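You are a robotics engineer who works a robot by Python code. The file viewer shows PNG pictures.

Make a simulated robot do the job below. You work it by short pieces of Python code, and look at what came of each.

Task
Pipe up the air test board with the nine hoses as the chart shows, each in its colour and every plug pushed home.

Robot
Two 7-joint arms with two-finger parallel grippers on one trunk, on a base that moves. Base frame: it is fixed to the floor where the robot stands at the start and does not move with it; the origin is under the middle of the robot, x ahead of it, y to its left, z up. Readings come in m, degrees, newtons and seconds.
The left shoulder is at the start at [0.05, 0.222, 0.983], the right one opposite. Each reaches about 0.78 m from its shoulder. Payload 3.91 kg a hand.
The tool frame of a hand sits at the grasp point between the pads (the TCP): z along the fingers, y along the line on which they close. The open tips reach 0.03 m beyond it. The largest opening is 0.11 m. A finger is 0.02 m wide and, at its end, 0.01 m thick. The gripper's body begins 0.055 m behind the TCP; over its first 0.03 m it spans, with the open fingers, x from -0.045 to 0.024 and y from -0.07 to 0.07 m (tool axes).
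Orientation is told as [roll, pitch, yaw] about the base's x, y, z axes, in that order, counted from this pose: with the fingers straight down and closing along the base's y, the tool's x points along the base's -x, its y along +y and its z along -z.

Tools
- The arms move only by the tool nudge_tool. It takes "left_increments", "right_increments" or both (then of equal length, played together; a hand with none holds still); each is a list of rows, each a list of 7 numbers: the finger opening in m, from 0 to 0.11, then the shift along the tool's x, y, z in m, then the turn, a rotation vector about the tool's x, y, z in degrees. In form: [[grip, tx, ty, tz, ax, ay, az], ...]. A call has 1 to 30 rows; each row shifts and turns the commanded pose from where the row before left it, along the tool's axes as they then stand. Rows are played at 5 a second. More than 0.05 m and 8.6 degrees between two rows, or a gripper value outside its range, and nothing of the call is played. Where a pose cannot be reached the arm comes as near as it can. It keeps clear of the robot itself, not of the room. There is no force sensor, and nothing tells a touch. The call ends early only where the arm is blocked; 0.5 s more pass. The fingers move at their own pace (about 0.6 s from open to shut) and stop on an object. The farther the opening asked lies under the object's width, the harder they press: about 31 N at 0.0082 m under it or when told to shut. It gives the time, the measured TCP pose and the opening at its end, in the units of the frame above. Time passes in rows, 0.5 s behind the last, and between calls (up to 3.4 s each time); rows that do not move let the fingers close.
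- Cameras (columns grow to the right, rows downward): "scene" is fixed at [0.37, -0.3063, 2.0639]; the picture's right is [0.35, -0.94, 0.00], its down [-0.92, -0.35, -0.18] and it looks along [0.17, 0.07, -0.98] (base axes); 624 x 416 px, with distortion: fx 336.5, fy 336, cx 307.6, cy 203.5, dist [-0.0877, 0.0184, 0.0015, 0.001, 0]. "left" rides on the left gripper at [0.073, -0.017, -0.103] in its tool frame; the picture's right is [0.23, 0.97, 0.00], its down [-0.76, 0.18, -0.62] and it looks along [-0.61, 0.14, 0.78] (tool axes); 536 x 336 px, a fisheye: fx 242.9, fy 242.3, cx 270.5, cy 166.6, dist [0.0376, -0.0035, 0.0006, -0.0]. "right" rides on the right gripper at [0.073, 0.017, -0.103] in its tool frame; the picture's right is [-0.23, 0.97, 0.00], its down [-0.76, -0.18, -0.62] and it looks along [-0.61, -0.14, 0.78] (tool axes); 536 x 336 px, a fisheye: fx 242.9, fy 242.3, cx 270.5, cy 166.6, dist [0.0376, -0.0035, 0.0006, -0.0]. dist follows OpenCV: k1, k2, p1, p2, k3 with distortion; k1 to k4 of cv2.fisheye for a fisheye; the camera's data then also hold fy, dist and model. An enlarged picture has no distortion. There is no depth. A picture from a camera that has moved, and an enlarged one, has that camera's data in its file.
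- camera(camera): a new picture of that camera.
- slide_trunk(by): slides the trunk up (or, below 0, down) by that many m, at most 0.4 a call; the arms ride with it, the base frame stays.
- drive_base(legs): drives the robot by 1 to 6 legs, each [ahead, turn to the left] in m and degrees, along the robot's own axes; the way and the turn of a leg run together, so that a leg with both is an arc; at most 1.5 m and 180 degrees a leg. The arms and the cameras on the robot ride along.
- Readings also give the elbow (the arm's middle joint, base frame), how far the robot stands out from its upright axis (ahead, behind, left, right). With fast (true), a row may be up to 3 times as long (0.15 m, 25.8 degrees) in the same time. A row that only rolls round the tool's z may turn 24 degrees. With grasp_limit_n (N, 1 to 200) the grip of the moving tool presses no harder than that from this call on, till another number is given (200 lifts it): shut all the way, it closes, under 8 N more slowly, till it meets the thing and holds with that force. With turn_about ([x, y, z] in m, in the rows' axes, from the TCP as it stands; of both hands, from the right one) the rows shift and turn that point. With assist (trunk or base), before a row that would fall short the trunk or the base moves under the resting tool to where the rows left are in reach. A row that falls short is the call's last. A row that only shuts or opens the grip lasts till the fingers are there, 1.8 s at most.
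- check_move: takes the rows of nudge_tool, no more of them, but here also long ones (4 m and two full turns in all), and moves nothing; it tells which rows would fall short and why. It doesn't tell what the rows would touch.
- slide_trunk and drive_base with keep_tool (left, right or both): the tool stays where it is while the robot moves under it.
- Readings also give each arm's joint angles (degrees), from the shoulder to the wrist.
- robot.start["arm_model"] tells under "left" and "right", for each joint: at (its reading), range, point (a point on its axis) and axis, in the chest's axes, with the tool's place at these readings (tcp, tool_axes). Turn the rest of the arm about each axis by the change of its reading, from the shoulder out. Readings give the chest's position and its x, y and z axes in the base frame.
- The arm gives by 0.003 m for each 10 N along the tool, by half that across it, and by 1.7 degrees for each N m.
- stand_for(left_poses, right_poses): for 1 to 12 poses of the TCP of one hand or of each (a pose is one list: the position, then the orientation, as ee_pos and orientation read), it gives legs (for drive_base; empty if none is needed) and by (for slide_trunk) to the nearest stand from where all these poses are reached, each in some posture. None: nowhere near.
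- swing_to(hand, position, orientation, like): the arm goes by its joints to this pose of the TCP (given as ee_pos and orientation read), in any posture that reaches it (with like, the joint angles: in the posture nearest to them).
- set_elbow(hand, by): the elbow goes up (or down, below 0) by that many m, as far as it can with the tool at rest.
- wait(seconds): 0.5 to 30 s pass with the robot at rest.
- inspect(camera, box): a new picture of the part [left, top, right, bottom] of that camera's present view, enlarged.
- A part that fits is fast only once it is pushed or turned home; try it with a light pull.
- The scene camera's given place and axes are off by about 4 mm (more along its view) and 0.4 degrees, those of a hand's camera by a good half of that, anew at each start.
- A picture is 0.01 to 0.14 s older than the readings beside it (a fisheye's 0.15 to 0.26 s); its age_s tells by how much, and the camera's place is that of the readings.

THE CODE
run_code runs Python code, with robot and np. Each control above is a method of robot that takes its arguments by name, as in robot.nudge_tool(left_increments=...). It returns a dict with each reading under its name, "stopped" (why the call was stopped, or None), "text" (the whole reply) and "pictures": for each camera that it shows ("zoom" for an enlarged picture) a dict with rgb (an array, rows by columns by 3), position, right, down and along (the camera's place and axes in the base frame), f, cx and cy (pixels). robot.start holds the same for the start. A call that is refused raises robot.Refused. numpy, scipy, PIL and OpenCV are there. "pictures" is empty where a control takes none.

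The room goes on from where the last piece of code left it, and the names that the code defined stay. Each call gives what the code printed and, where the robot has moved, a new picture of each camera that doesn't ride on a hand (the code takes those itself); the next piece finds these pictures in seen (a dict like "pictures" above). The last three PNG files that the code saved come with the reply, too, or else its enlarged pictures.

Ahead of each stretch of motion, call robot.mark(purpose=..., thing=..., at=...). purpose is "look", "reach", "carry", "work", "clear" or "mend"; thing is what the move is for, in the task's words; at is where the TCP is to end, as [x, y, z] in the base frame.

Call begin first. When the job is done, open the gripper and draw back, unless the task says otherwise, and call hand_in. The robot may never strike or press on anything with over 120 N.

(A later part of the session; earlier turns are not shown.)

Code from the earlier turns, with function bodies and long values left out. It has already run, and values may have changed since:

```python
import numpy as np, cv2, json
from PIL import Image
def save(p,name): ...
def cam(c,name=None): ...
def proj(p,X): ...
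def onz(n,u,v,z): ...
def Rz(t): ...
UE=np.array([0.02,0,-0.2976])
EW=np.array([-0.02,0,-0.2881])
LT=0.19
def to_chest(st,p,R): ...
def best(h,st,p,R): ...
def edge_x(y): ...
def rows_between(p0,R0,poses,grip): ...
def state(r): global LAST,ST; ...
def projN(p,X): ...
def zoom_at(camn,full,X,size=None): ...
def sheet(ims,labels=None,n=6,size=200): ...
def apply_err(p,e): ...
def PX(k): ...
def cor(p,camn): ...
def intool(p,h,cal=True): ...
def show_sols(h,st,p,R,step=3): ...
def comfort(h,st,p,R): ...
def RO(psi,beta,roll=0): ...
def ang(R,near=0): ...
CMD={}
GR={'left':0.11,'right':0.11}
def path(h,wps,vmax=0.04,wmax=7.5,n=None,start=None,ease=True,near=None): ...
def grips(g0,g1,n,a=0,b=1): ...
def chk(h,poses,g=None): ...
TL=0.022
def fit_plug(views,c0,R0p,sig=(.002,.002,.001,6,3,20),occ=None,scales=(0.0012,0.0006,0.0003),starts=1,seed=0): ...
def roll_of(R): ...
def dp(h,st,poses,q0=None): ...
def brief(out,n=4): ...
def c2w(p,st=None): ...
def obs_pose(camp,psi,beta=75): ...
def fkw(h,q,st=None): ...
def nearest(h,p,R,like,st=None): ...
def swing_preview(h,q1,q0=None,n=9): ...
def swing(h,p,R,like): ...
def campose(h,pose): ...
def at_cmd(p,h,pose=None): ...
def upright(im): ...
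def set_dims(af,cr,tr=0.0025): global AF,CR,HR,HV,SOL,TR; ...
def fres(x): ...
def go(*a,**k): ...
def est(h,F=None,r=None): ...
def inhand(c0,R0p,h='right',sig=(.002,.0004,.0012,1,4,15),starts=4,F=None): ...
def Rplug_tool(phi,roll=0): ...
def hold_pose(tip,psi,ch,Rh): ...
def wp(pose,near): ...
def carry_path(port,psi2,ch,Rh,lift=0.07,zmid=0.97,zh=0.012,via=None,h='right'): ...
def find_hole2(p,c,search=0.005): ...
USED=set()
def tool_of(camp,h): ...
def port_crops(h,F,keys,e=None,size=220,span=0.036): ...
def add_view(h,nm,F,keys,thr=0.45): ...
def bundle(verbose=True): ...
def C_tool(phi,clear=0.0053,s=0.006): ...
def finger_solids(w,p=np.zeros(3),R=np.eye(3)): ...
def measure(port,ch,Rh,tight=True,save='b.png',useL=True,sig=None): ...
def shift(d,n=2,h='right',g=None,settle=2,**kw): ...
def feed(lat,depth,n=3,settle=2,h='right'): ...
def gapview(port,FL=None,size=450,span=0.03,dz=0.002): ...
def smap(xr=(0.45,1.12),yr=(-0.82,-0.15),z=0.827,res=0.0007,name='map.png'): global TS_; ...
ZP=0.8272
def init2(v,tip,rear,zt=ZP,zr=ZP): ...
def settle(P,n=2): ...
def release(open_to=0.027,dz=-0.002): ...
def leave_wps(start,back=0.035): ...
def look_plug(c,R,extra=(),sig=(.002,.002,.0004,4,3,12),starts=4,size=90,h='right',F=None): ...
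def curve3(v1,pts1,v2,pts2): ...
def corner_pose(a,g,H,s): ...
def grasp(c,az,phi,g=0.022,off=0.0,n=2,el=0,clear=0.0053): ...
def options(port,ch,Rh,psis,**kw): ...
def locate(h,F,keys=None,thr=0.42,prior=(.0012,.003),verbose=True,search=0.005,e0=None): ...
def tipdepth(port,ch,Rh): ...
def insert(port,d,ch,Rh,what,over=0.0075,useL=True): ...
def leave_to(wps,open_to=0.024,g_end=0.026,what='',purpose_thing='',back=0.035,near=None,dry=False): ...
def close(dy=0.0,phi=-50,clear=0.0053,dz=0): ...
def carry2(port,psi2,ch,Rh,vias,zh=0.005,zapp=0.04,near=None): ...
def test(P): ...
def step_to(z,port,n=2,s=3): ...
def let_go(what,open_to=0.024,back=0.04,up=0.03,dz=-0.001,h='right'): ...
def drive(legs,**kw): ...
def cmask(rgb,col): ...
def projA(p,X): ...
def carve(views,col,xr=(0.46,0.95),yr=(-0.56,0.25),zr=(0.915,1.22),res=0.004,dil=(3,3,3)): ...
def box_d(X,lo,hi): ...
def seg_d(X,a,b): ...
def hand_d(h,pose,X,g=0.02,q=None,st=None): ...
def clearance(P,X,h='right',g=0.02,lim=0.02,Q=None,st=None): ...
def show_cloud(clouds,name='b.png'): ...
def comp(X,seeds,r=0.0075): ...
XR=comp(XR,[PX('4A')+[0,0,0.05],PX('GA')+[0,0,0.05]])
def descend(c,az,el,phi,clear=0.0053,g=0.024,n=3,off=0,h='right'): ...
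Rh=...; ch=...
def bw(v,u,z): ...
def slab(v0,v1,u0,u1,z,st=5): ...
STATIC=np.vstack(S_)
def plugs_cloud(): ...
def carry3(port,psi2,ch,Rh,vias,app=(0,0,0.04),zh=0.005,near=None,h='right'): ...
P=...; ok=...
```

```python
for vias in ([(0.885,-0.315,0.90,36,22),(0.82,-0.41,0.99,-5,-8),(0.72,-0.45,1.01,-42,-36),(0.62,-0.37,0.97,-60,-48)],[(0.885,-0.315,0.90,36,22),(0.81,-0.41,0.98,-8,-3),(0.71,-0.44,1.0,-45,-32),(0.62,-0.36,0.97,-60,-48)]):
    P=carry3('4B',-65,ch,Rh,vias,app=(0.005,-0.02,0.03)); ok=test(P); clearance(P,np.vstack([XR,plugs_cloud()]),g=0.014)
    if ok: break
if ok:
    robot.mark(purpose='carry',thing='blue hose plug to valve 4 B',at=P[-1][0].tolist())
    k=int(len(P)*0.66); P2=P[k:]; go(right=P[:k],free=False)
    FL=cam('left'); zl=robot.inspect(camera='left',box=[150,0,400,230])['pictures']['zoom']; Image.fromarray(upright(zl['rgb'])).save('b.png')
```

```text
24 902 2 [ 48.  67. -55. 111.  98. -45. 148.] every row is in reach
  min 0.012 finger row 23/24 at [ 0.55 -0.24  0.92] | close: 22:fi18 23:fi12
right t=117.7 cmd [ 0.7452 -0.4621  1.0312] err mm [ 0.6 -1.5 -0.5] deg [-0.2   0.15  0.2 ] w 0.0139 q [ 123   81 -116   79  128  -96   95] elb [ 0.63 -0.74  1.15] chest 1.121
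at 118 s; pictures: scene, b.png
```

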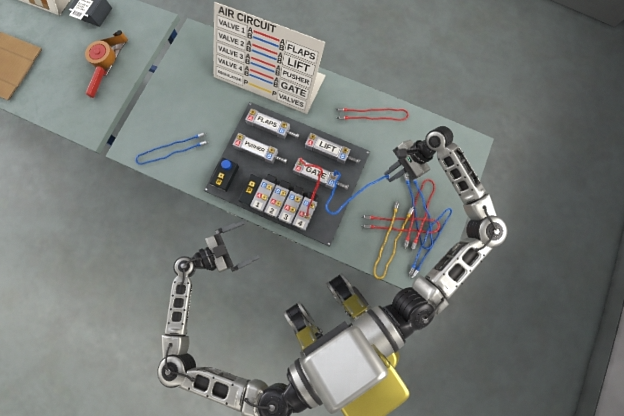

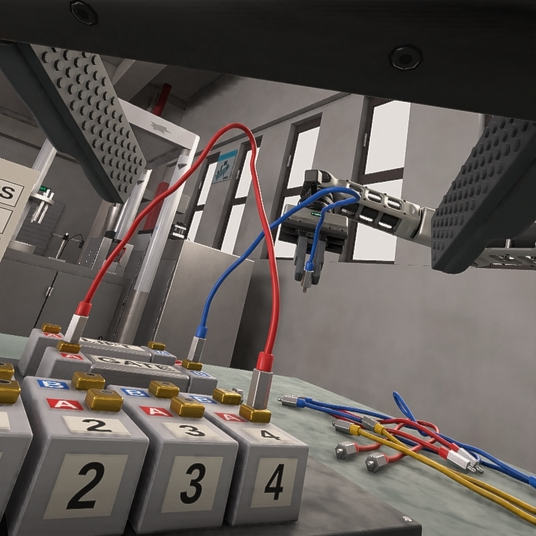

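```python
def inhand(c0,R0p,h='right',sig=(.0015,.0003,.001,1,3,15),starts=4,F=None):
    F=F or cam(h);q=intool(F,h);uv=proj(q,c0);z=robot.inspect(camera=h,box=[int(uv[0]-40),int(uv[1]-44),int(uv[0]+40),int(uv[1]+36)])['pictures']['zoom']
    c0=np.array(c0,float);c0[1]=0
    c,R,sc,vis=fit_plug([intool(z,h)],c0,R0p,sig=sig,starts=starts,occ=finger_solids(max(LAST[h+'_gripper_width'],0.013)),scales=(0.0006,0.0003,0.00015))
    r=c-intool(z,h)['position']; c=c+r/np.linalg.norm(r)*0.0007
    a=R[:,0];print(h,'in hand c',(c*1e3).round(2),'phi %.1f side %.1f roll %.0f'%(np.degrees(np.arctan2(a[0],a[2])),np.degrees(np.arcsin(a[1])),roll_of(R)),'tip',((c+TL*a)*1e3).round(2),'sc %.3f'%sc)
    return c,R,vis[0],z
def measure1(port,ch,Rh,h='right',side=None):
    F=cam(h); e,i1,l1=locate(h,F); pt,Rt=tool_of(apply_err(at_cmd(F,h),e),h)
    ch,Rh,vis,z=inhand(ch,Rh,h,F=F); a=Rt@Rh[:,0]; d=pt+Rt@ch+TL*a-PX(port)
    print('tool dev',((pt-CMD[h][0])*1e3).round(2),'tip-port',(d*1e3).round(2),'tilt',np.degrees(a[:2]).round(1))
    v=apply_err(at_cmd(z,h),e); im=z['rgb'].copy()
    for t in np.arange(0,6.28,0.3): cv2.circle(im,tuple(np.round(projN(v,PX(port)+0.0039*np.array([np.cos(t),np.sin(t),0]))*8).astype(int).tolist()),10,(255,0,255),-1,cv2.LINE_AA,3)
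    ims=[vis,im,F['rgb'][:,100:436]]+([gapview(port,size=400,span=0.04,dz=0.006)] if side else [])
    Image.fromarray(sheet(ims,None,len(ims),340)).save('b.png'); return d,ch,Rh
eL=np.zeros(6)
go(right=settle(P2,3))
d,ch,Rh=measure1('4B',ch,Rh,side=True)
FL=cam('left'); zl=robot.inspect(camera='left',box=[150,0,400,230])['pictures']['zoom']; Image.fromarray(upright(zl['rgb'])).save('a.png')
```

```text
right t=120.1 cmd [ 0.5894 -0.2672  0.9233] err mm [-1.  -1.3 -1.3] deg [ 0.   -0.01  0.  ] w 0.0139 q [ 102   68 -121  110  124  -25  134] elb [ 0.66 -0.67  1.14] chest 1.122
right cam shift mm [ 0.54 -0.73 -0.73] deg [-0.    0.1  -0.01] 2A:1.4 2B:1.3 3A:0.6 3B:0.5
right in hand c [ 1.99  0.   29.64] phi -51.4 side -0.4 roll -1 tip [-15.21  -0.14  43.35] sc 0.326
tool dev [ 0.33 -0.73 -0.69] tip-port [-0.07 -0.94  2.58] tilt [ 0.2 -0.3]
at 121 s; pictures: scene, b.png, a.png
```

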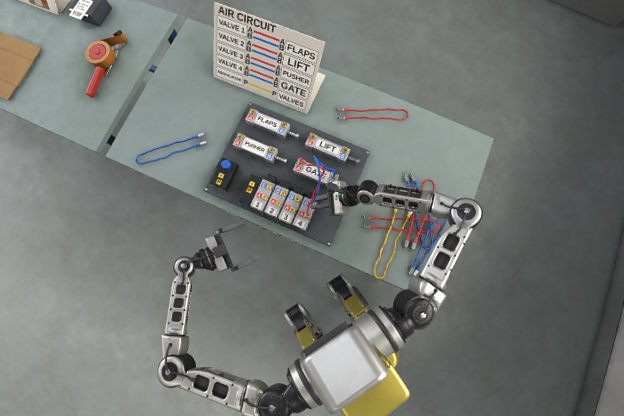

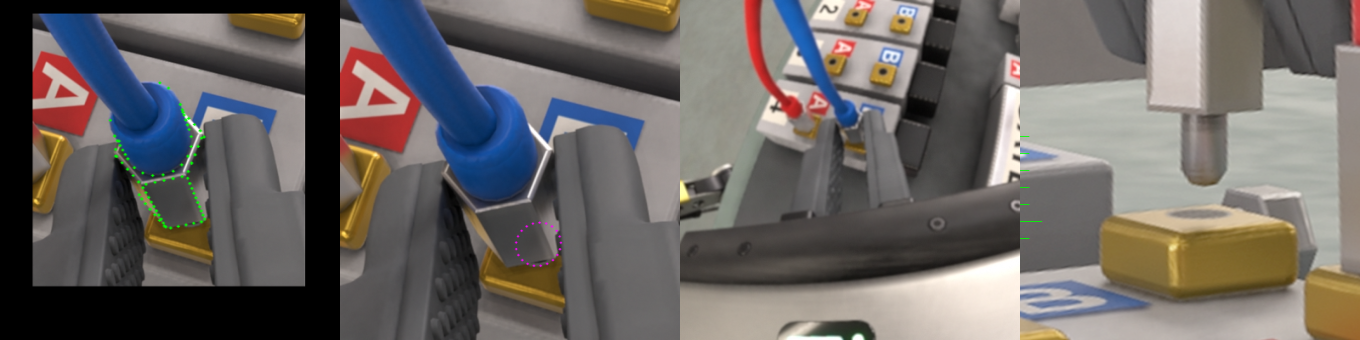

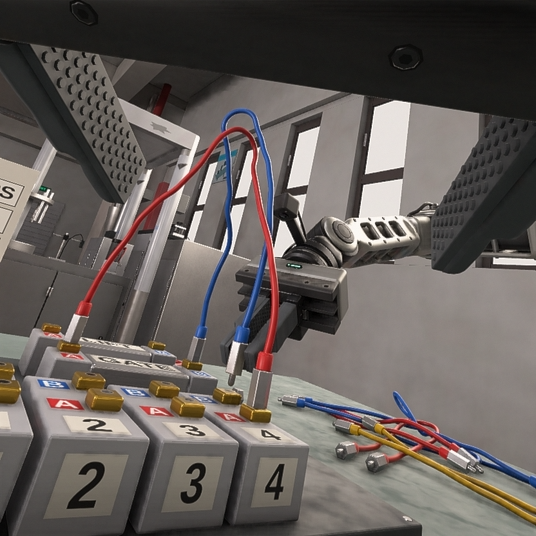

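```python
import io,contextlib
def quiet_go(**k):
    b=io.StringIO()
    with contextlib.redirect_stdout(b): r=go(free=False,quiet=True,**k)
    if b.getvalue().strip(): print(b.getvalue().strip())
    return r
def tipdepth(port,ch,Rh,h='right'):
    F=cam(h); e,_,_=locate(h,F,verbose=False); pt,Rt=tool_of(apply_err(at_cmd(F,h),e),h)
    return pt+Rt@(ch+TL*Rh[:,0])-PX(port),pt-CMD[h][0]
def insert(port,d,ch,Rh,what,over=0.0062,h='right',side=False):
    p,R=CMD[h]; p0=p-d; tot=0.010+over; ims=[]; global P0; P0=p0
    def mv(zs,s=2): quiet_go(**{h:settle([(p0+[0,0,z],R) for z in zs],s)})
    def rd(nm):
        t,dev=tipdepth(port,ch,Rh,h); print(nm,'tip',(t*1e3).round(2),'dev',(dev*1e3).round(1)); return t
    robot.mark(purpose='work',thing=what,at=(p0+[0,0,-0.010]).tolist())
    mv([max(d[2]-0.001,0.001)]+list(np.linspace(max(d[2]-0.001,0.001),-0.0055,3)[1:]),2)
    t=rd('entered')
    if t[2]>-0.0022: print('NOT IN'); return False
    mv(np.linspace(-0.0055,-tot,5)[1:]); t1=rd('pressed')
    if side: ims.append(gapview(port,size=340))
    if t1[2]>-0.0088: print('NOT HOME?'); return False
    robot.mark(purpose='work',thing='light pull: '+what,at=(p0+[0,0,t1[2]]).tolist())
    mv([(t1[2]-tot)/2,t1[2]+0.0006]); t2=rd('pulled')
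    if side: ims.append(gapview(port,size=340))
    c_,R_,vis,z=inhand(ch,Rh,h,sig=(.0008,.0003,.0005,1,2,5),starts=2)
    Image.fromarray(sheet(ims+[vis,z['rgb']],None,len(ims)+2,340)).save('c.png')
    if t2[2]-t1[2]>0.0006: print('MOVED UNDER PULL'); return False
    USED.add(port); return True
ok=insert('4B',d,ch,Rh,'blue hose plug into valve 4 B',side=True); print(ok)
smap((0.42,1.12),(-0.82,-0.18),res=0.0007)
```

```text
entered tip [ 0.05  0.26 -3.07] dev [ 0.4 -0.5  1.7]
pressed tip [ -0.08   0.56 -10.07] dev [ 0.4 -0.6  5.2]
pulled tip [ -0.06   0.55 -10.18] dev [ 0.4 -0.1 -1.4]
right in hand c [ 1.54 -0.11 30.1 ] phi -53.3 side -0.9 roll 0 tip [-16.1   -0.45  43.24] sc 0.328
True
at 124 s; pictures: scene, c.png, map.png
```

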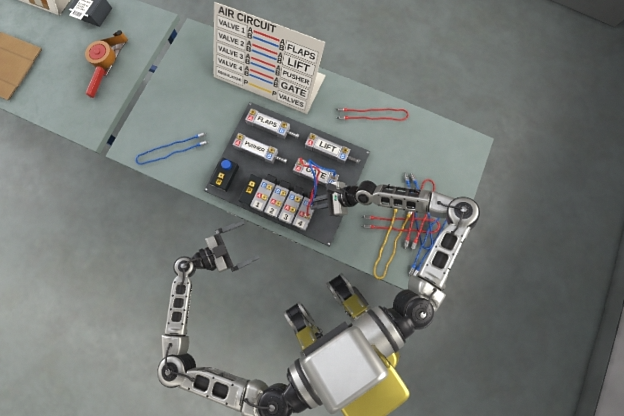

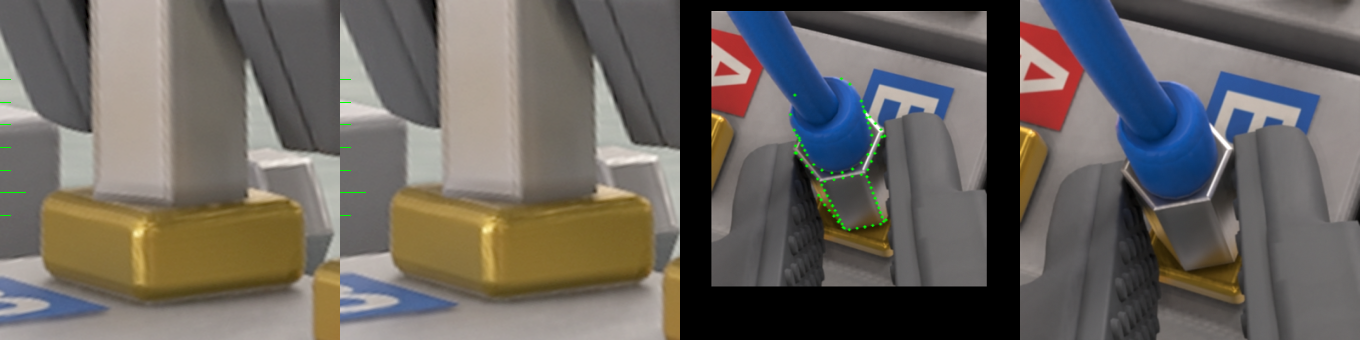

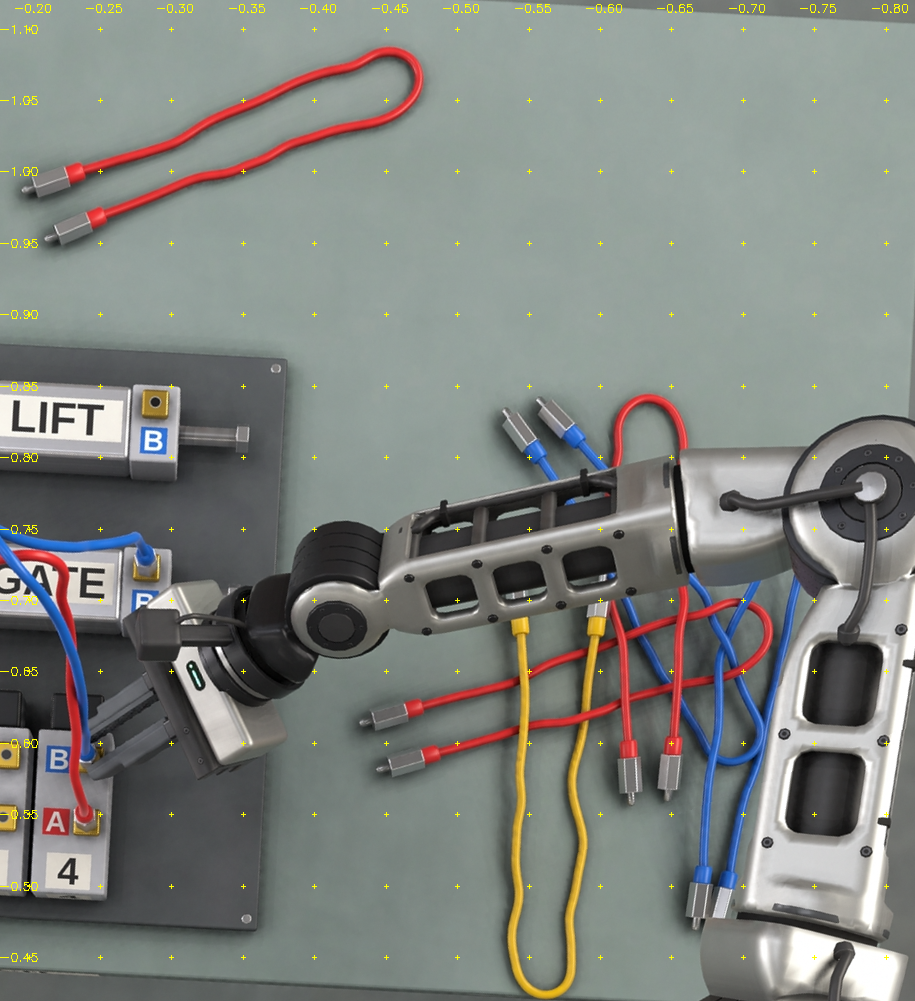

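```python
def leave_to(wps,open_to=0.024,g_end=0.026,what='',thing='',back=0.035,near=None,dry=False,h='right',cloud=None,dz=-0.0005):
    p,R=CMD[h];p=p+[0,0,dz];Pr=[(p,R)]*3;Gr=[0.0,open_to,open_to]; a=ang(R,wps[0][1] if near is None else near); gk='gr' if h=='right' else 'gl'
    w=[(p-back*R[:,2]+[0,0,0.006],a[0],a[1])]+wps
    P=path(h,w,start=Pr[-1],near=a[0]); cost,Q,mn=dp(h,ST,P,LAST[h+'_joint angles']); t=chk(h,Pr+P); print(len(P),int(cost),round(mn),None if Q is None else Q[-1].round(),t[:200])
    if cloud is not None: clearance(P[1:],cloud,h,g=open_to,Q=None if Q is None else Q[1:])
    if 'short' in t or dry: return False
    robot.mark(purpose='clear',thing=what,at=w[0][0].tolist())
    quiet_go(**{h:Pr,gk:Gr})
    robot.mark(purpose='reach',thing=thing,at=P[-1][0].tolist())
    n=len(P); go(**{h:settle(P),gk:[open_to]*3+grips(open_to,g_end,n-3,0.2,0.6)+[g_end]*2}); return True
S=cam('scene'); vsb=cor(zoom_at('scene',S,[1.06,-0.44,0.824],70),'scene'); save(vsb,'b.png')
CORNER=np.array([0.0098,0,0.0295]); hb=np.array([1.066,-0.474,0.8235])
wps=[(np.array([0.68,-0.42,1.0]),-40,-20),(hb+[-0.08,0,0.10]-RO(5,42)@CORNER,5,42),(hb+[0,0,0.035]-RO(10,48)@CORNER,10,48)]
leave_to(wps,g_end=0.02,what='blue plug in valve 4 B',thing='far red hose, at its bend',near=-65,cloud=np.vstack([STATIC,plugs_cloud()]))
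F=cam('right'); vh=at_cmd(zoom_at('right',at_cmd(F,'right'),hb,130),'right'); save(vh,'a.png')
```

```text
22 438 13 [  84.   58. -112.   38.   78.  -29.   43.] every row is in reach
  min 0.037 finger row 0/21 at [ 0.58 -0.25  0.92] | close: 
right t=130.4 cmd [ 1.0509 -0.4767  0.8855] err mm [ 2.  -0.6  0.2] deg [-0.07 -0.01 -0.17] w 0.0205 q [  86   56 -117   34   85  -28   39] elb [ 0.66 -0.62  1.1 ] chest 1.121
at 130 s; pictures: scene, b.png, a.png
```

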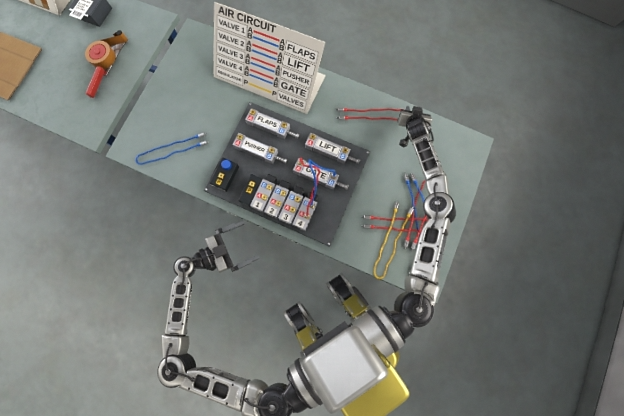

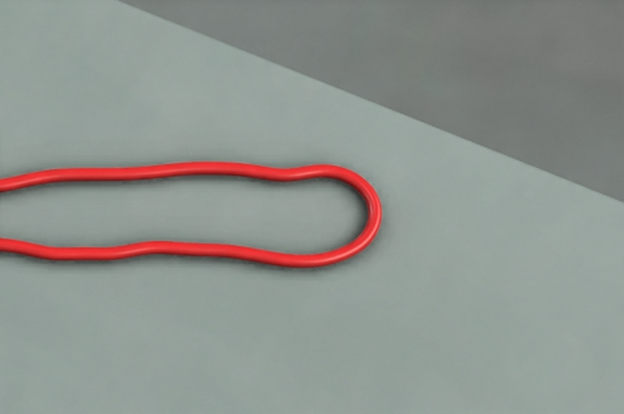

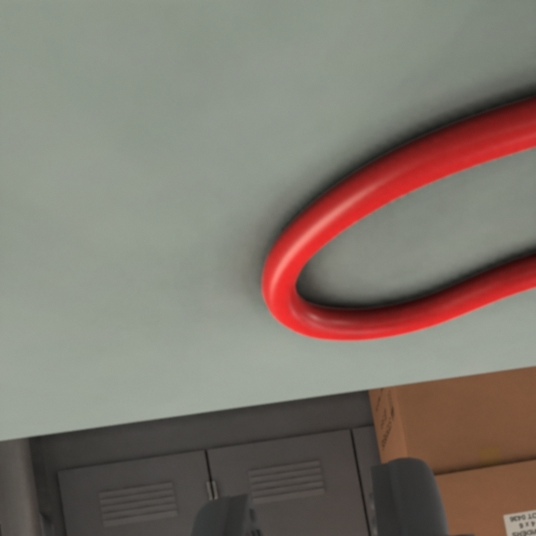

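```python
for X,e in curve3(vsb,[(305,260),(340,253),(362,238),(375,212),(366,188),(345,174)],vh,[(536,122),(480,140),(420,165),(360,196),(315,228),(288,258),(279,283),(285,305),(310,322),(350,325),(400,317),(470,295),(536,272)]): print(X,e)
print([onz(vh,*uv,0.8235) for uv in [(315,228),(288,258),(279,283),(285,305),(310,322)]])
print([onz(vsb,*uv,0.8235) for uv in [(362,238),(375,212),(366,188)]])
```

```text
[ 1.0253 -0.4465  0.8494] 0.0
[ 1.0356 -0.4606  0.8469] 0.0
[ 1.0508 -0.4689  0.8382] 0.0
[ 1.0749 -0.4727  0.8208] 0.0002
[ 1.0976 -0.4682  0.7985] 0.0001
[ 1.1087 -0.4584  0.785 ] 0.0001
[array([ 1.0492, -0.4672,  0.8235]), array([ 1.0563, -0.4717,  0.8235]), array([ 1.0635, -0.4735,  0.8235]), array([ 1.0712, -0.4726,  0.8235]), array([ 1.0791, -0.4678,  0.8235])]
[array([ 1.059 , -0.4708,  0.8235]), array([ 1.0734, -0.4726,  0.8235]), array([ 1.0833, -0.4651,  0.8235])]
at 130 s; pictures: none, as the robot has not moved
```

```python
def cw(x,y,z,psi,b): return (np.array([x,y,z])-RO(psi,b)@CORNER,psi,b)
P=path('right',[cw(1.068,-0.4732,0.8213,10,48)],n=3,ease=False)
W=[cw(1.045,-0.53,0.865,5,45),cw(0.97,-0.61,0.89,-15,38),cw(0.86,-0.585,0.89,-48,25),cw(0.76,-0.50,0.875,-78,14),cw(0.668,-0.457,0.838,-96,12)]
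P2=path('right',W,start=P[-1],vmax=0.03); ok=test(P+P2); clearance(P2,np.vstack([STATIC,plugs_cloud(),XR]))
if ok:
    go(right=P+[P[-1]]*3,gr=[0.02]*4+[0,0],free=False)
    print(LAST['right_gripper_width']); F=cam('right'); save(robot.inspect(camera='right',box=[220,70,330,180])['pictures']['zoom'],'a.png')
```

```text
24 2267 6 [ 118.  -17.  137.  110. -125.  -46.   87.] right hand would fall short: row 23, 24 (row 23: the arm would meet the robot's body; short by 0.009 m and 1.0 degrees; another posture of the arm reaches the last pose; with assist the robot looks for a place from which the rows 
  min 0.063 cam row 20/21 at [ 0.71 -0.29  0.92] | close:
at 130 s; pictures: scene
```

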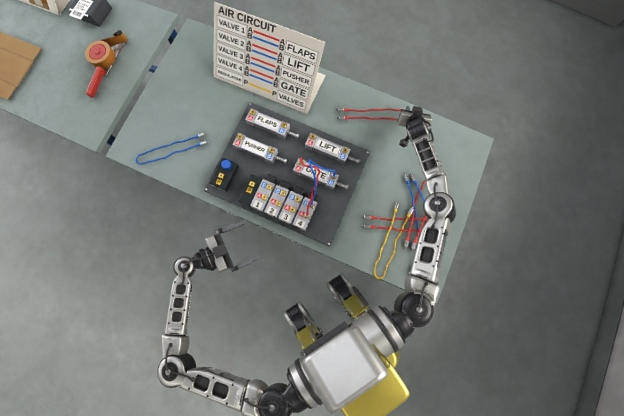

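```python
for pe,be in ((-88,0),(-82,5),(-75,10)):
    W=[cw(1.045,-0.53,0.865,5,45),cw(0.97,-0.62,0.89,-20,38),cw(0.86,-0.595,0.89,-50,22),cw(0.76,-0.52,0.875,pe+12,be+3),cw(0.668,-0.47,0.838,pe,be)]
    P2=path('right',W,start=P[-1],vmax=0.03); ok=test(P+P2)
    if ok: print(pe); break
if ok:
    go(right=P+[P[-1]]*3,gr=[0.02]*4+[0,0],free=False)
    print(LAST['right_gripper_width']); F=cam('right'); save(robot.inspect(camera='right',box=[220,70,330,180])['pictures']['zoom'],'a.png')
```

```text
24 601 3 [   4.   67.   -3.  118.   70. -101.  169.] every row is in reach
-88
right t=132.3 cmd [ 1.0529 -0.4759  0.8483] err mm [ 1.1  0.4 -0.2] deg [-0.07 -0.01 -0.17] w 0.0047 q [  77   52 -113   25   91  -24   34] elb [ 0.65 -0.6   1.07] chest 1.121
0.0047
at 132 s; pictures: scene, a.png
```

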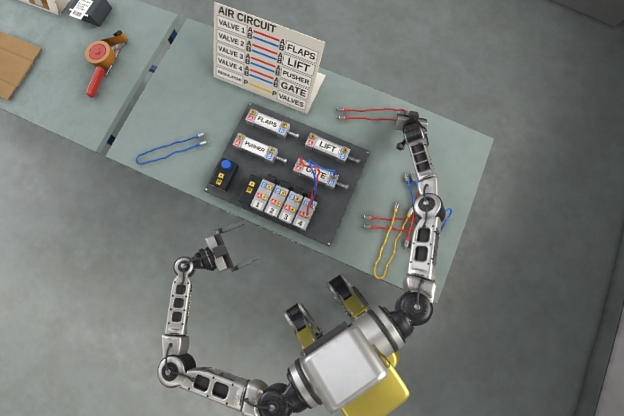

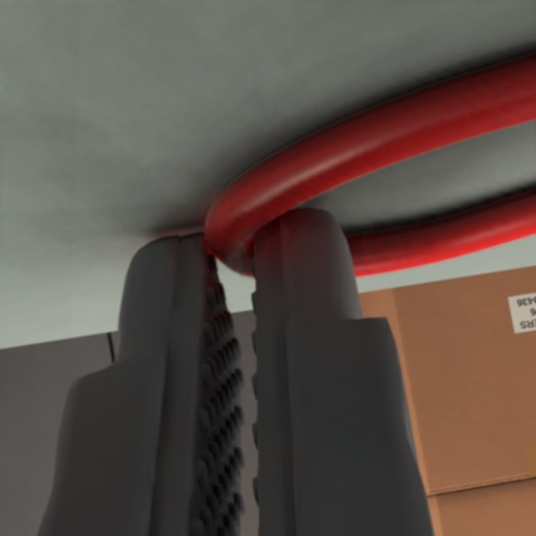

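```python
W=[cw(1.045,-0.53,0.865,5,45),cw(0.97,-0.62,0.89,-20,38),cw(0.86,-0.595,0.89,-50,20),cw(0.76,-0.52,0.875,-72,4),cw(0.668,-0.47,0.838,-82,0)]
P2=path('right',W,vmax=0.03)
if test(P2):
    robot.mark(purpose='carry',thing='far red hose, drawn nearer',at=P2[-1][0].tolist())
    k=int(len(P2)*0.68); go(right=P2[:k],free=False); P3=P2[k:]
    smap((0.6,1.12),(-0.75,-0.2),res=0.001)
```

```text
21 599 8 [  5.  72.  -7. 117.  73. -97. 164.] every row is in reach
right t=135.5 cmd [ 0.8144 -0.5665  0.9165] err mm [0.6 2.  0.2] deg [-0.05 -0.36  0.08] w 0.0046 q [ 103   87 -107   90   80  -91  120] elb [ 0.63 -0.77  1.12] chest 1.121
at 136 s; pictures: scene, map.png
```

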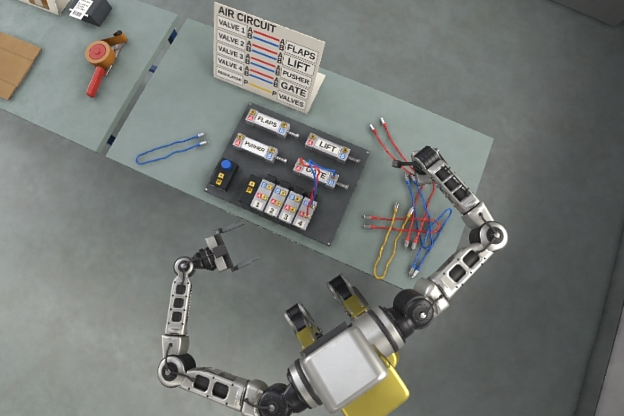

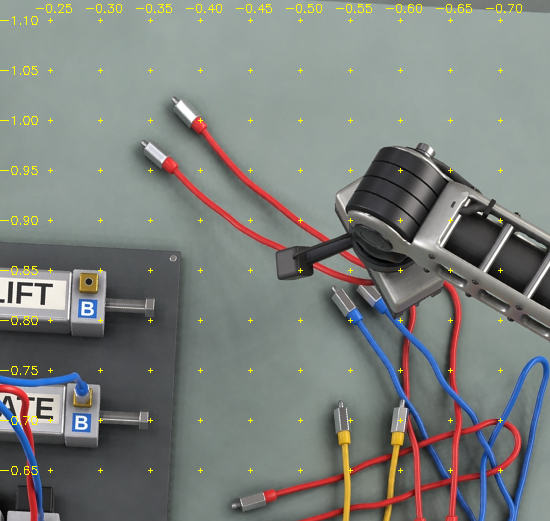

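```python
W=[cw(0.70,-0.575,0.885,-75,3),cw(0.652,-0.52,0.87,-82,0),cw(0.652,-0.475,0.84,-84,0)]
P3=path('right',W,vmax=0.03)
if test(P3):
    robot.mark(purpose='carry',thing='far red hose, drawn nearer',at=P3[-1][0].tolist())
    go(right=settle(P3,1),free=False)
    F=cam('right','a'); smap((0.45,1.0),(-0.8,-0.25),res=0.0008)
```

```text
10 2329 8 [-29. 137. -11. 121. 115. -33. 164.] every row is in reach
right t=137.9 cmd [ 0.653  -0.4847  0.8695] err mm [ 1.   0.2 -2.5] deg [0.08 0.21 0.3 ] w 0.0046 q [ 104   87 -117  120   84  -78  172] elb [ 0.63 -0.77  1.12] chest 1.121
at 138 s; pictures: scene, a.png, map.png
```

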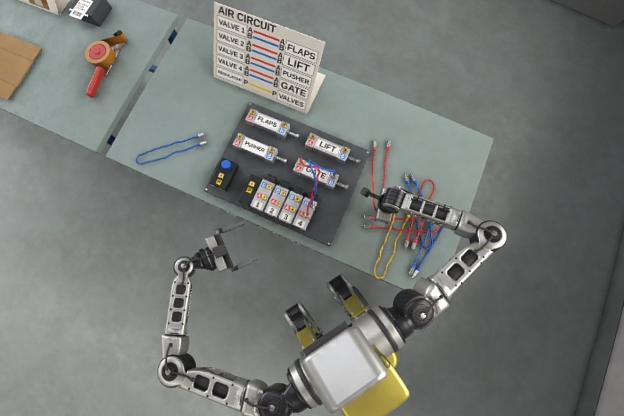

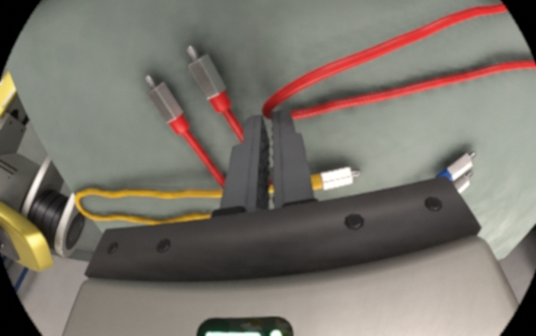

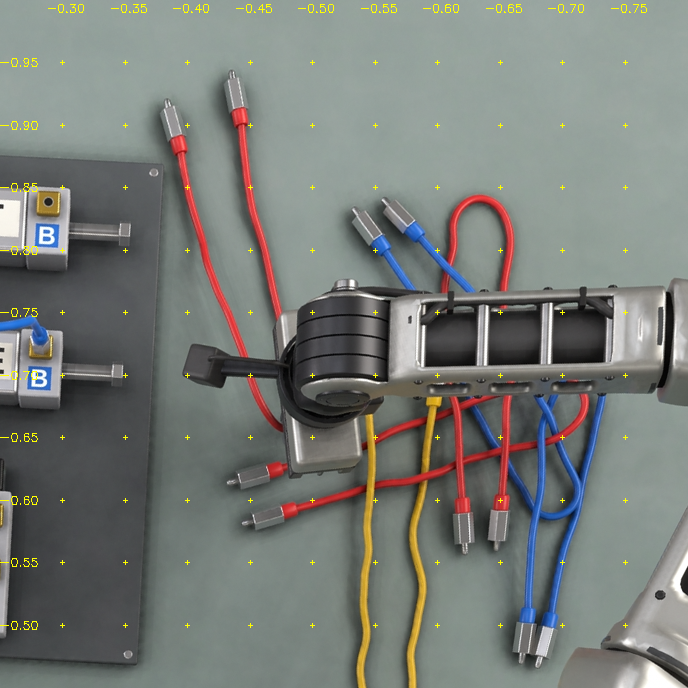

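```python
import inspect as _ins
ps=cam('scene'); Image.fromarray(cv2.resize(ps['rgb'],None,fx=2,fy=2,interpolation=cv2.INTER_CUBIC)).save('a.png')
smap((0.36,1.02),(-0.82,-0.15))
pl=cam('left'); pr=cam('right'); Image.fromarray(np.hstack([pl['rgb'],pr['rgb']])).save('b.png')
```

```text
at 138 s; pictures: a.png, map.png, b.png
```

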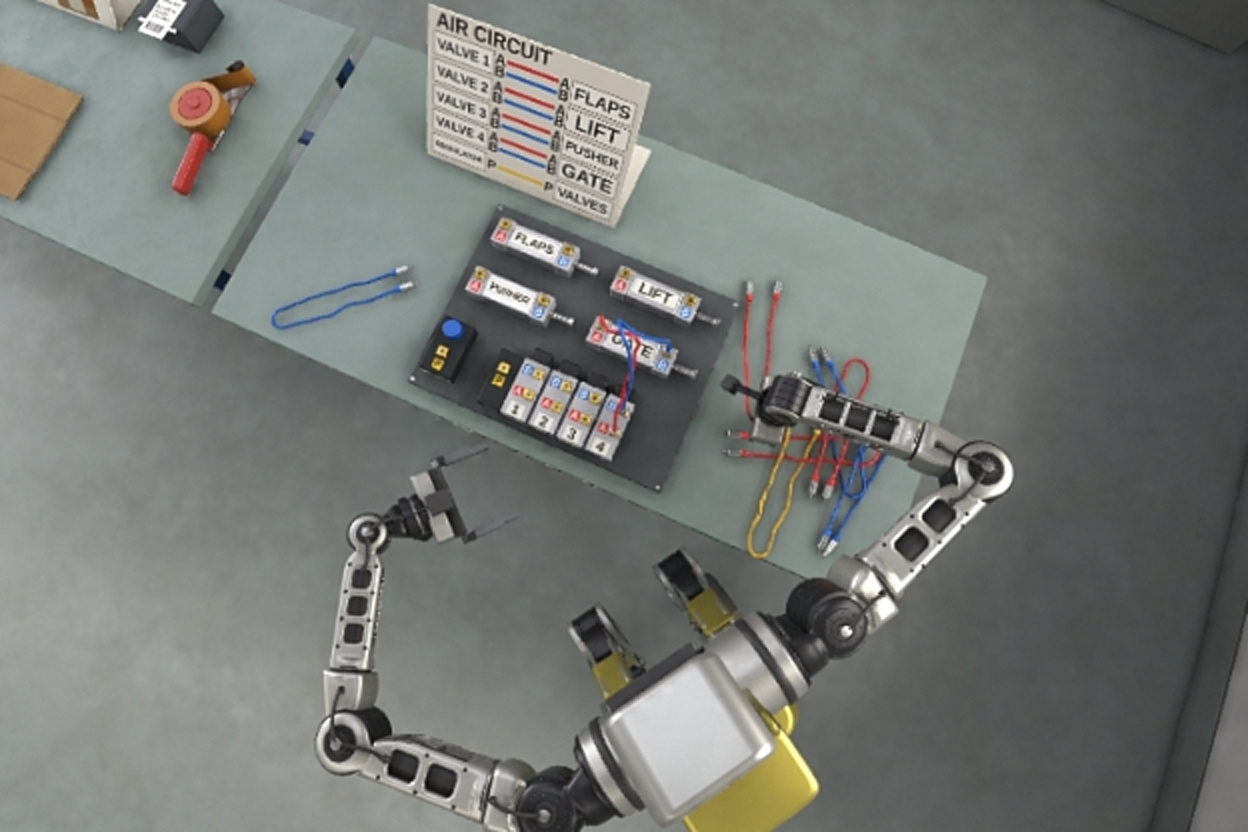

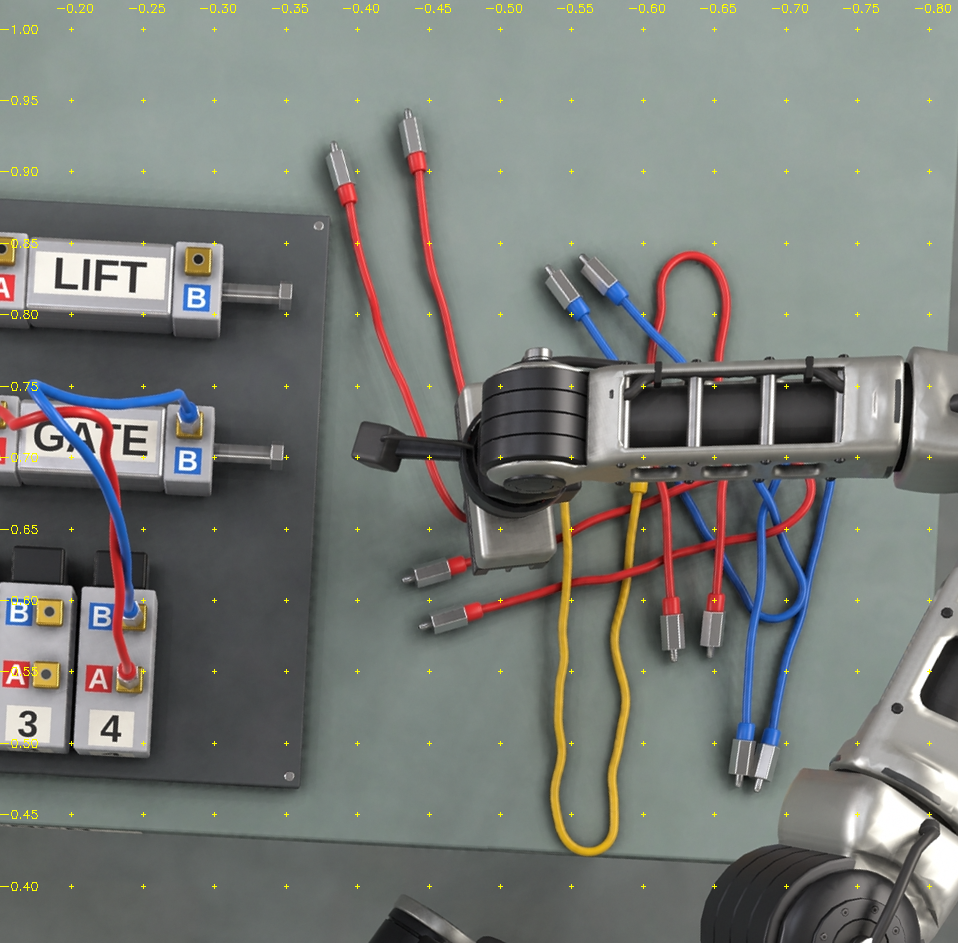

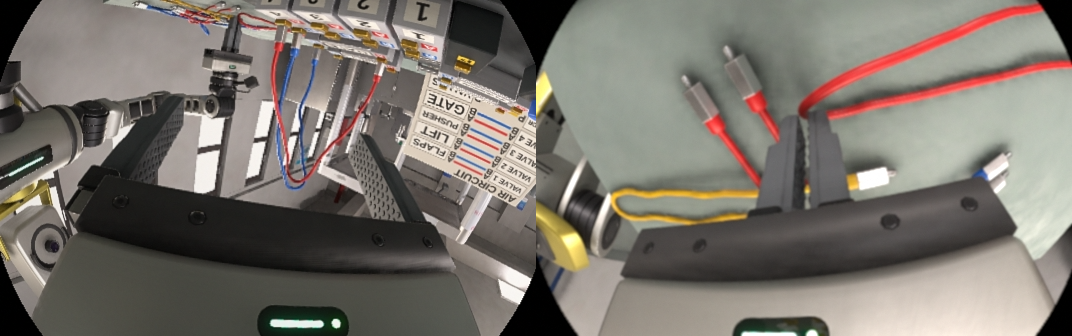

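```python
print(UE,EW,LT, {k:v for k,v in LAST.items() if k not in('pictures','text')})
CH0=np.array([0.002,0,0.029]); RH0=Rplug_tool(-50)
def insP(port,az,zh=-0.010,ch=CH0,Rh=RH0): return hold_pose(PX(port)+[0,0,zh],az+180,ch,Rh)
def pickP(c,az,phi=-50): 
    R=RO(az,90-abs(phi)); return np.array([c[0],c[1],ZP])-R@C_tool(phi),R
KEY={'right':[('R1',[pickP((.905,-.388),12)]),('B3',[pickP((.818,-.543),35)]),('B4',[pickP((.489,-.668),172)]),('R3',[pickP((.577,-.62),183)]),('R4',[pickP((.617,-.453),105)]),('Y',[pickP((.70,-.54),3)]),
  ('LA',[insP('LA',a) for a in (75,90)]),('LB',[insP('LB',a) for a in (60,75)]),('3B',[insP('3B',a) for a in (-10,0)]),('3A',[insP('3A',a) for a in (0,15)]),('1B',[insP('1B',a) for a in (-10,0)]),('1A',[insP('1A',a) for a in (0,15)]),('VP',[insP('VP',a) for a in (-10,0)])],
 'left':[('BL',[pickP((.665,.243),-55)]),('PB',[insP('PB',a) for a in (-40,-70)]),('2A',[insP('2A',a) for a in (-50,-80)]),('2B',[insP('2B',a) for a in (-55,-80)]),('FB',[insP('FB',a) for a in (-55,-70)]),('FA',[insP('FA',a) for a in (-40,-60)]),('PA',[insP('PA',a) for a in (-50,-80)]),('RP',[insP('RP',a) for a in (-50,-80)])]}
res=[]
for y in (-0.3,-0.25,-0.2,-0.15):
  for hd in (-10,0,10,20):
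    for dx in (0.215,0.26):
      for cz in (1.12,1.2):
        st=(edge_x(y)-dx,y,hd,cz); o={n:max(comfort(h,st,*p) for p in ps) for h in KEY for n,ps in KEY[h]}
        res.append((min(o.values()),sum(min(v,100) for v in o.values()),st,o))
res.sort(key=lambda r:(-r[0],-r[1]))
for r_ in res[:12]: print(r_[0],r_[1],np.round(r_[2],3),' '.join('%s:%d'%kv for kv in r_[3].items()))
```

```text
[ 0.02    0.     -0.2976] [-0.02    0.     -0.2881] 0.19 {'stopped': None, 'time': 137.9, 'left_ee_pos': [0.3658, -0.0861, 0.9836], 'left_orientation': [0.2, -75.2, -44.3], 'left_gripper_width': 0.1098, 'left_joint angles': [77.3, 46.4, -87.2, 82.3, -20.6, 61.0, 89.5], 'left_elbow': [-0.0326, -0.0647, 1.0738], 'right_ee_pos': [0.654, -0.4845, 0.867], 'right_orientation': [-0.2, 0.1, -83.7], 'right_gripper_width': 0.0046, 'right_joint angles': [103.6, 86.9, -117.0, 120.5, 84.0, -78.0, 171.8], 'right_elbow': [0.6275, -0.7658, 1.1185], "right joints allow a turn about the tool's z of": [0.0, -340.0], 'trunk travel left (down, up)': [-0.363, 0.12], 'robot x, y, heading': [0.1584, -0.5301, 54.2], 'stands out': [0.559, 0.293, 0.487, 0.581], 'chest position': [0.1565, -0.5288, 1.1209], 'chest axes': [[0.5876, 0.8092, 0.0], [-0.8092, 0.5876, -0.0001], [0.0, 0.0001, 1.0]]}
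55 1900 [ 0.184 -0.2   10.     1.2  ] R1:220 B3:210 B4:125 R3:125 R4:125 Y:95 LA:285 LB:275 3B:70 3A:75 1B:75 1A:75 VP:55 BL:280 PB:115 2A:75 2B:80 FB:210 FA:280 PA:280 RP:110
50 1900 [ 0.187 -0.15   0.     1.2  ] R1:280 B3:280 B4:130 R3:135 R4:145 Y:100 LA:195 LB:280 3B:85 3A:85 1B:70 1A:75 VP:50 BL:165 PB:90 2A:70 2B:75 FB:275 FA:280 PA:190 RP:140
25 1850 [ 0.187 -0.15  10.     1.2  ] R1:250 B3:280 B4:135 R3:135 R4:135 Y:175 LA:280 LB:275 3B:75 3A:25 1B:65 1A:85 VP:50 BL:210 PB:105 2A:80 2B:80 FB:170 FA:220 PA:275 RP:90
25 1715 [ 0.184 -0.2   10.     1.12 ] R1:85 B3:145 B4:170 R3:95 R4:140 Y:130 LA:250 LB:130 3B:60 3A:45 1B:50 1A:55 VP:25 BL:145 PB:75 2A:60 2B:65 FB:115 FA:210 PA:190 RP:110
15 1665 [ 0.229 -0.2   20.     1.2  ] R1:130 B3:185 B4:175 R3:125 R4:165 Y:185 LA:150 LB:140 3B:30 3A:15 1B:30 1A:25 VP:15 BL:275 PB:110 2A:80 2B:80 FB:160 FA:210 PA:280 RP:90
10 1725 [ 0.232 -0.15   0.     1.2  ] R1:150 B3:230 B4:130 R3:130 R4:130 Y:90 LA:195 LB:215 3B:80 3A:25 1B:35 1A:65 VP:10 BL:140 PB:80 2A:70 2B:70 FB:165 FA:275 PA:130 RP:140
0 1810 [ 0.184 -0.2    0.     1.2  ] R1:260 B3:275 B4:125 R3:125 R4:135 Y:75 LA:180 LB:275 3B:85 3A:85 1B:60 1A:60 VP:0 BL:220 PB:100 2A:70 2B:75 FB:280 FA:275 PA:190 RP:155
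0 1740 [  0.232  -0.15  -10.      1.2  ] R1:180 B3:280 B4:130 R3:135 R4:130 Y:80 LA:150 LB:195 3B:80 3A:75 1B:45 1A:55 VP:0 BL:175 PB:75 2A:65 2B:65 FB:140 FA:210 PA:155 RP:170
0 1720 [ 0.187 -0.15   0.     1.12 ] R1:125 B3:170 B4:100 R3:95 R4:100 Y:105 LA:115 LB:210 3B:85 3A:0 1B:60 1A:75 VP:25 BL:155 PB:65 2A:55 2B:60 FB:145 FA:215 PA:110 RP:125
0 1710 [ 0.187 -0.15  10.     1.12 ] R1:145 B3:150 B4:170 R3:105 R4:150 Y:175 LA:240 LB:145 3B:60 3A:0 1B:55 1A:60 VP:35 BL:130 PB:80 2A:65 2B:70 FB:100 FA:105 PA:145 RP:85
0 1695 [ 0.184 -0.2    0.     1.12 ] R1:90 B3:160 B4:95 R3:90 R4:95 Y:75 LA:165 LB:145 3B:70 3A:80 1B:45 1A:60 VP:0 BL:140 PB:70 2A:65 2B:60 FB:235 FA:280 PA:140 RP:145
0 1690 [ 0.182 -0.25  10.     1.2  ] R1:205 B3:195 B4:120 R3:120 R4:120 Y:70 LA:175 LB:225 3B:65 3A:85 1B:60 1A:60 VP:0 BL:280 PB:170 2A:75 2B:75 FB:285 FA:0 PA:260 RP:130
at 138 s; pictures: none, as the robot has not moved
```

```python
SC=(0.18,-0.2,10.,1.2)
def emu(st,p,R):
    pc,Rc=to_chest(st,p,R);B=Rz(np.array(np.radians(ST[2])));return B@pc+[ST[0],ST[1],ST[3]],B@Rc
def emucheck(h,st,p,R):
    t=robot.check_move(**{h+'_increments':rows_between(*CMD[h],[emu(st,p,R)],GR[h])})['text'];return t
for n,ps in KEY['right']:
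    if n in('3B','3A','1A','VP','LA','B4','Y'):
        print(n); show_sols('right',SC,*ps[-1],step=4); 
for n,ps in KEY['right']:
    if n in('3B','3A','1A','VP'): print(n,emucheck('right',SC,*ps[-1])[:400])
```

```text
B4
0 -120 [  72   77 -110   72  106  -93 -172] m 0 elbow [ 0.39 -0.68  1.17]
0 -100 [  24   75  -47   72   90 -104 -170] m 2 elbow [ 0.37 -0.68  1.12]
0 60 [  53    7   86   72  -88 -106  115] m 9 elbow [ 0.51 -0.43  1.02]
0 80 [  65    8  101   72 -104  -94  116] m 21 elbow [ 0.54 -0.42  1.07]
0 100 [  76   11  115   72 -120  -83  121] m 31 elbow [ 0.55 -0.44  1.12]
0 120 [  86   17  129   72 -138  -74  128] m 18 elbow [ 0.56 -0.46  1.17]
0 140 [  94   26  142   72 -158  -67  139] m 4 elbow [ 0.55 -0.5   1.2 ]
1 -120 [  72   77 -110   72  -74   93    8] m 22 elbow [ 0.39 -0.68  1.17]
1 -100 [ 24  75 -47  72 -90 104  10] m 10 elbow [ 0.37 -0.68  1.12]
1 60 [ 53   7  86  72  92 106 -65] m 9 elbow [ 0.51 -0.43  1.02]
1 80 [ 65   8 101  72  76  94 -64] m 21 elbow [ 0.54 -0.42  1.07]
1 100 [ 76  11 115  72  60  83 -59] m 31 elbow [ 0.55 -0.44  1.12]
1 120 [ 86  17 129  72  42  74 -52] m 18 elbow [ 0.56 -0.46  1.17]
1 140 [ 94  26 142  72  22  67 -41] m 4 elbow [ 0.55 -0.5   1.2 ]
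Y
0 -120 [  92   78 -135  107   18  -29   88] m 12 elbow [ 0.39 -0.68  1.19]
0 -100 [ 10  78 -42 107  29 -36  60] m 37 elbow [ 0.35 -0.69  1.13]
0 -80 [-11  63 -10 107  34 -45  39] m 37 elbow [ 0.31 -0.67  1.06]
0 -60 [-12  47   4 107  34 -54  21] m 37 elbow [ 0.28 -0.63  1.  ]
0 60 [ 44 -22  81 107  -9 -81 -76] m 0 elbow [ 0.45 -0.28  1.  ]
0 80 [ 61 -22 100 107 -17 -77 -92] m 0 elbow [ 0.49 -0.27  1.06]
0 100 [  77  -17  118  107  -25  -71 -107] m 5 elbow [ 0.53 -0.29  1.13]
0 120 [  90   -8  133  107  -30  -64 -123] m 14 elbow [ 0.56 -0.33  1.19]
0 140 [ 101    4  146  107  -34  -55 -139] m 1 elbow [ 0.56 -0.39  1.24]
1 -120 [  92   78 -135  107 -162   29  -92] m 1 elbow [ 0.39 -0.68  1.19]
1 -100 [  10   78  -42  107 -151   36 -120] m 13 elbow [ 0.35 -0.69  1.13]
1 -80 [ -11   63  -10  107 -146   45 -141] m 17 elbow [ 0.31 -0.67  1.06]
1 -60 [ -12   47    4  107 -146   54 -159] m 12 elbow [ 0.28 -0.63  1.  ]
1 80 [ 61 -22 100 107 163  77  88] m 0 elbow [ 0.49 -0.27  1.06]
1 100 [ 77 -17 118 107 155  71  73] m 5 elbow [ 0.53 -0.29  1.13]
1 120 [ 90  -8 133 107 150  64  57] m 14 elbow [ 0.56 -0.33  1.19]
1 140 [101   4 146 107 146  55  41] m 1 elbow [ 0.56 -0.39  1.24]
2 -160 [-63 132  -3 107 -19 -30 156] m 2 elbow [ 0.49 -0.6   1.27]
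2 -140 [-65 116  11 107  -1 -27 122] m 1 elbow [ 0.44 -0.65  1.24]
3 -160 [-63 132  -3 107 161  30 -24] m 2 elbow [ 0.49 -0.6   1.27]
LA
out of reach
3B
0 -140 [ 107  -10 -142  123   45  -80  -19] m 4 elbow [ 0.53 -0.3   1.27]
0 -120 [  96    2 -133  123   36  -92  -33] m 14 elbow [ 0.56 -0.36  1.22]
0 -100 [  82   13 -121  123   26 -101  -48] m 13 elbow [ 0.56 -0.41  1.15]
0 -80 [  65   20 -106  123   12 -107  -66] m 7 elbow [ 0.54 -0.45  1.07]
0 -60 [  47   22  -90  123   -3 -109  -84] m 6 elbow [ 0.49 -0.47  1.01]
1 -140 [ 107  -10 -142  123 -135   80  161] m 4 elbow [ 0.53 -0.3   1.27]
1 -120 [  96    2 -133  123 -144   92  147] m 14 elbow [ 0.56 -0.36  1.22]
1 -100 [  82   13 -121  123 -154  101  132] m 9 elbow [ 0.56 -0.41  1.15]
3A
0 -140 [ 106  -11 -145  133   30  -84  -19] m 1 elbow [ 0.53 -0.29  1.27]
0 -120 [  95    3 -138  133   23  -93  -36] m 9 elbow [ 0.56 -0.36  1.21]
0 -100 [  81   15 -127  133   14  -99  -53] m 10 elbow [ 0.56 -0.42  1.14]
0 -80 [  65   24 -112  133    4 -102  -72] m 10 elbow [ 0.53 -0.47  1.07]
0 -60 [  45   29  -95  133   -8 -101  -91] m 10 elbow [ 0.48 -0.5   1.01]
1 -140 [ 106  -11 -145  133 -150   84  161] m 1 elbow [ 0.53 -0.29  1.27]
1 -120 [  95    3 -138  133 -157   93  144] m 7 elbow [ 0.56 -0.36  1.21]
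1A
0 -120 [  96  -13 -129  113   38  -86  -41] m 10 elbow [ 0.54 -0.28  1.22]
0 -100 [  82   -3 -119  113   27  -95  -55] m 19 elbow [ 0.55 -0.33  1.15]
0 -80 [  67    3 -108  113   14 -101  -71] m 14 elbow [ 0.53 -0.36  1.08]
0 -60 [  51    7  -95  113    0 -103  -88] m 12 elbow [ 0.5  -0.38  1.01]
1 -120 [  96  -13 -129  113 -142   86  139] m 10 elbow [ 0.54 -0.28  1.22]
1 -100 [  82   -3 -119  113 -153   95  125] m 10 elbow [ 0.55 -0.33  1.15]
VP
0 -100 [  80  -18 -115   87   38  -96  -55] m 5 elbow [ 0.52 -0.26  1.14]
0 -80 [  67  -13 -104   87   22 -103  -67] m 9 elbow [ 0.51 -0.28  1.08]
0 -60 [  53  -11  -92   87    4 -106  -81] m 9 elbow [ 0.48 -0.29  1.03]
1 -100 [  80  -18 -115   87 -142   96  125] m 5 elbow [ 0.52 -0.26  1.14]
1 -80 [  67  -13 -104   87 -158  103  113] m 6 elbow [ 0.51 -0.28  1.08]
3B right hand would fall short: row 1 (row 1: joint 6, 7 at its end (1 is at the shoulder); short by 0.253 m and 55.0 degrees; another posture of the arm reaches the last pose; with assist the robot looks for a place from which the rows are in reach)
3A right hand would fall short: row 1 (row 1: the arm would meet the robot's body; short by 0.099 m and 18.0 degrees; another posture of the arm reaches the last pose; with assist the robot looks for a place from which the rows are in reach)
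1A right hand would fall short: row 1 (row 1: joint 6, 7 at its end (1 is at the shoulder); short by 0.357 m and 50.0 degrees; another posture of the arm reaches the last pose; with assist the robot looks for a place from which the rows are in reach)
VP right hand would fall short: row 1 (row 1: joint 6, 7 at its end (1 is at the shoulder); short by 0.438 m and 62.0 degrees; another posture of the arm reaches the last pose; with assist the robot looks for a place from which the rows are in reach)
at 138 s; pictures: scene
```

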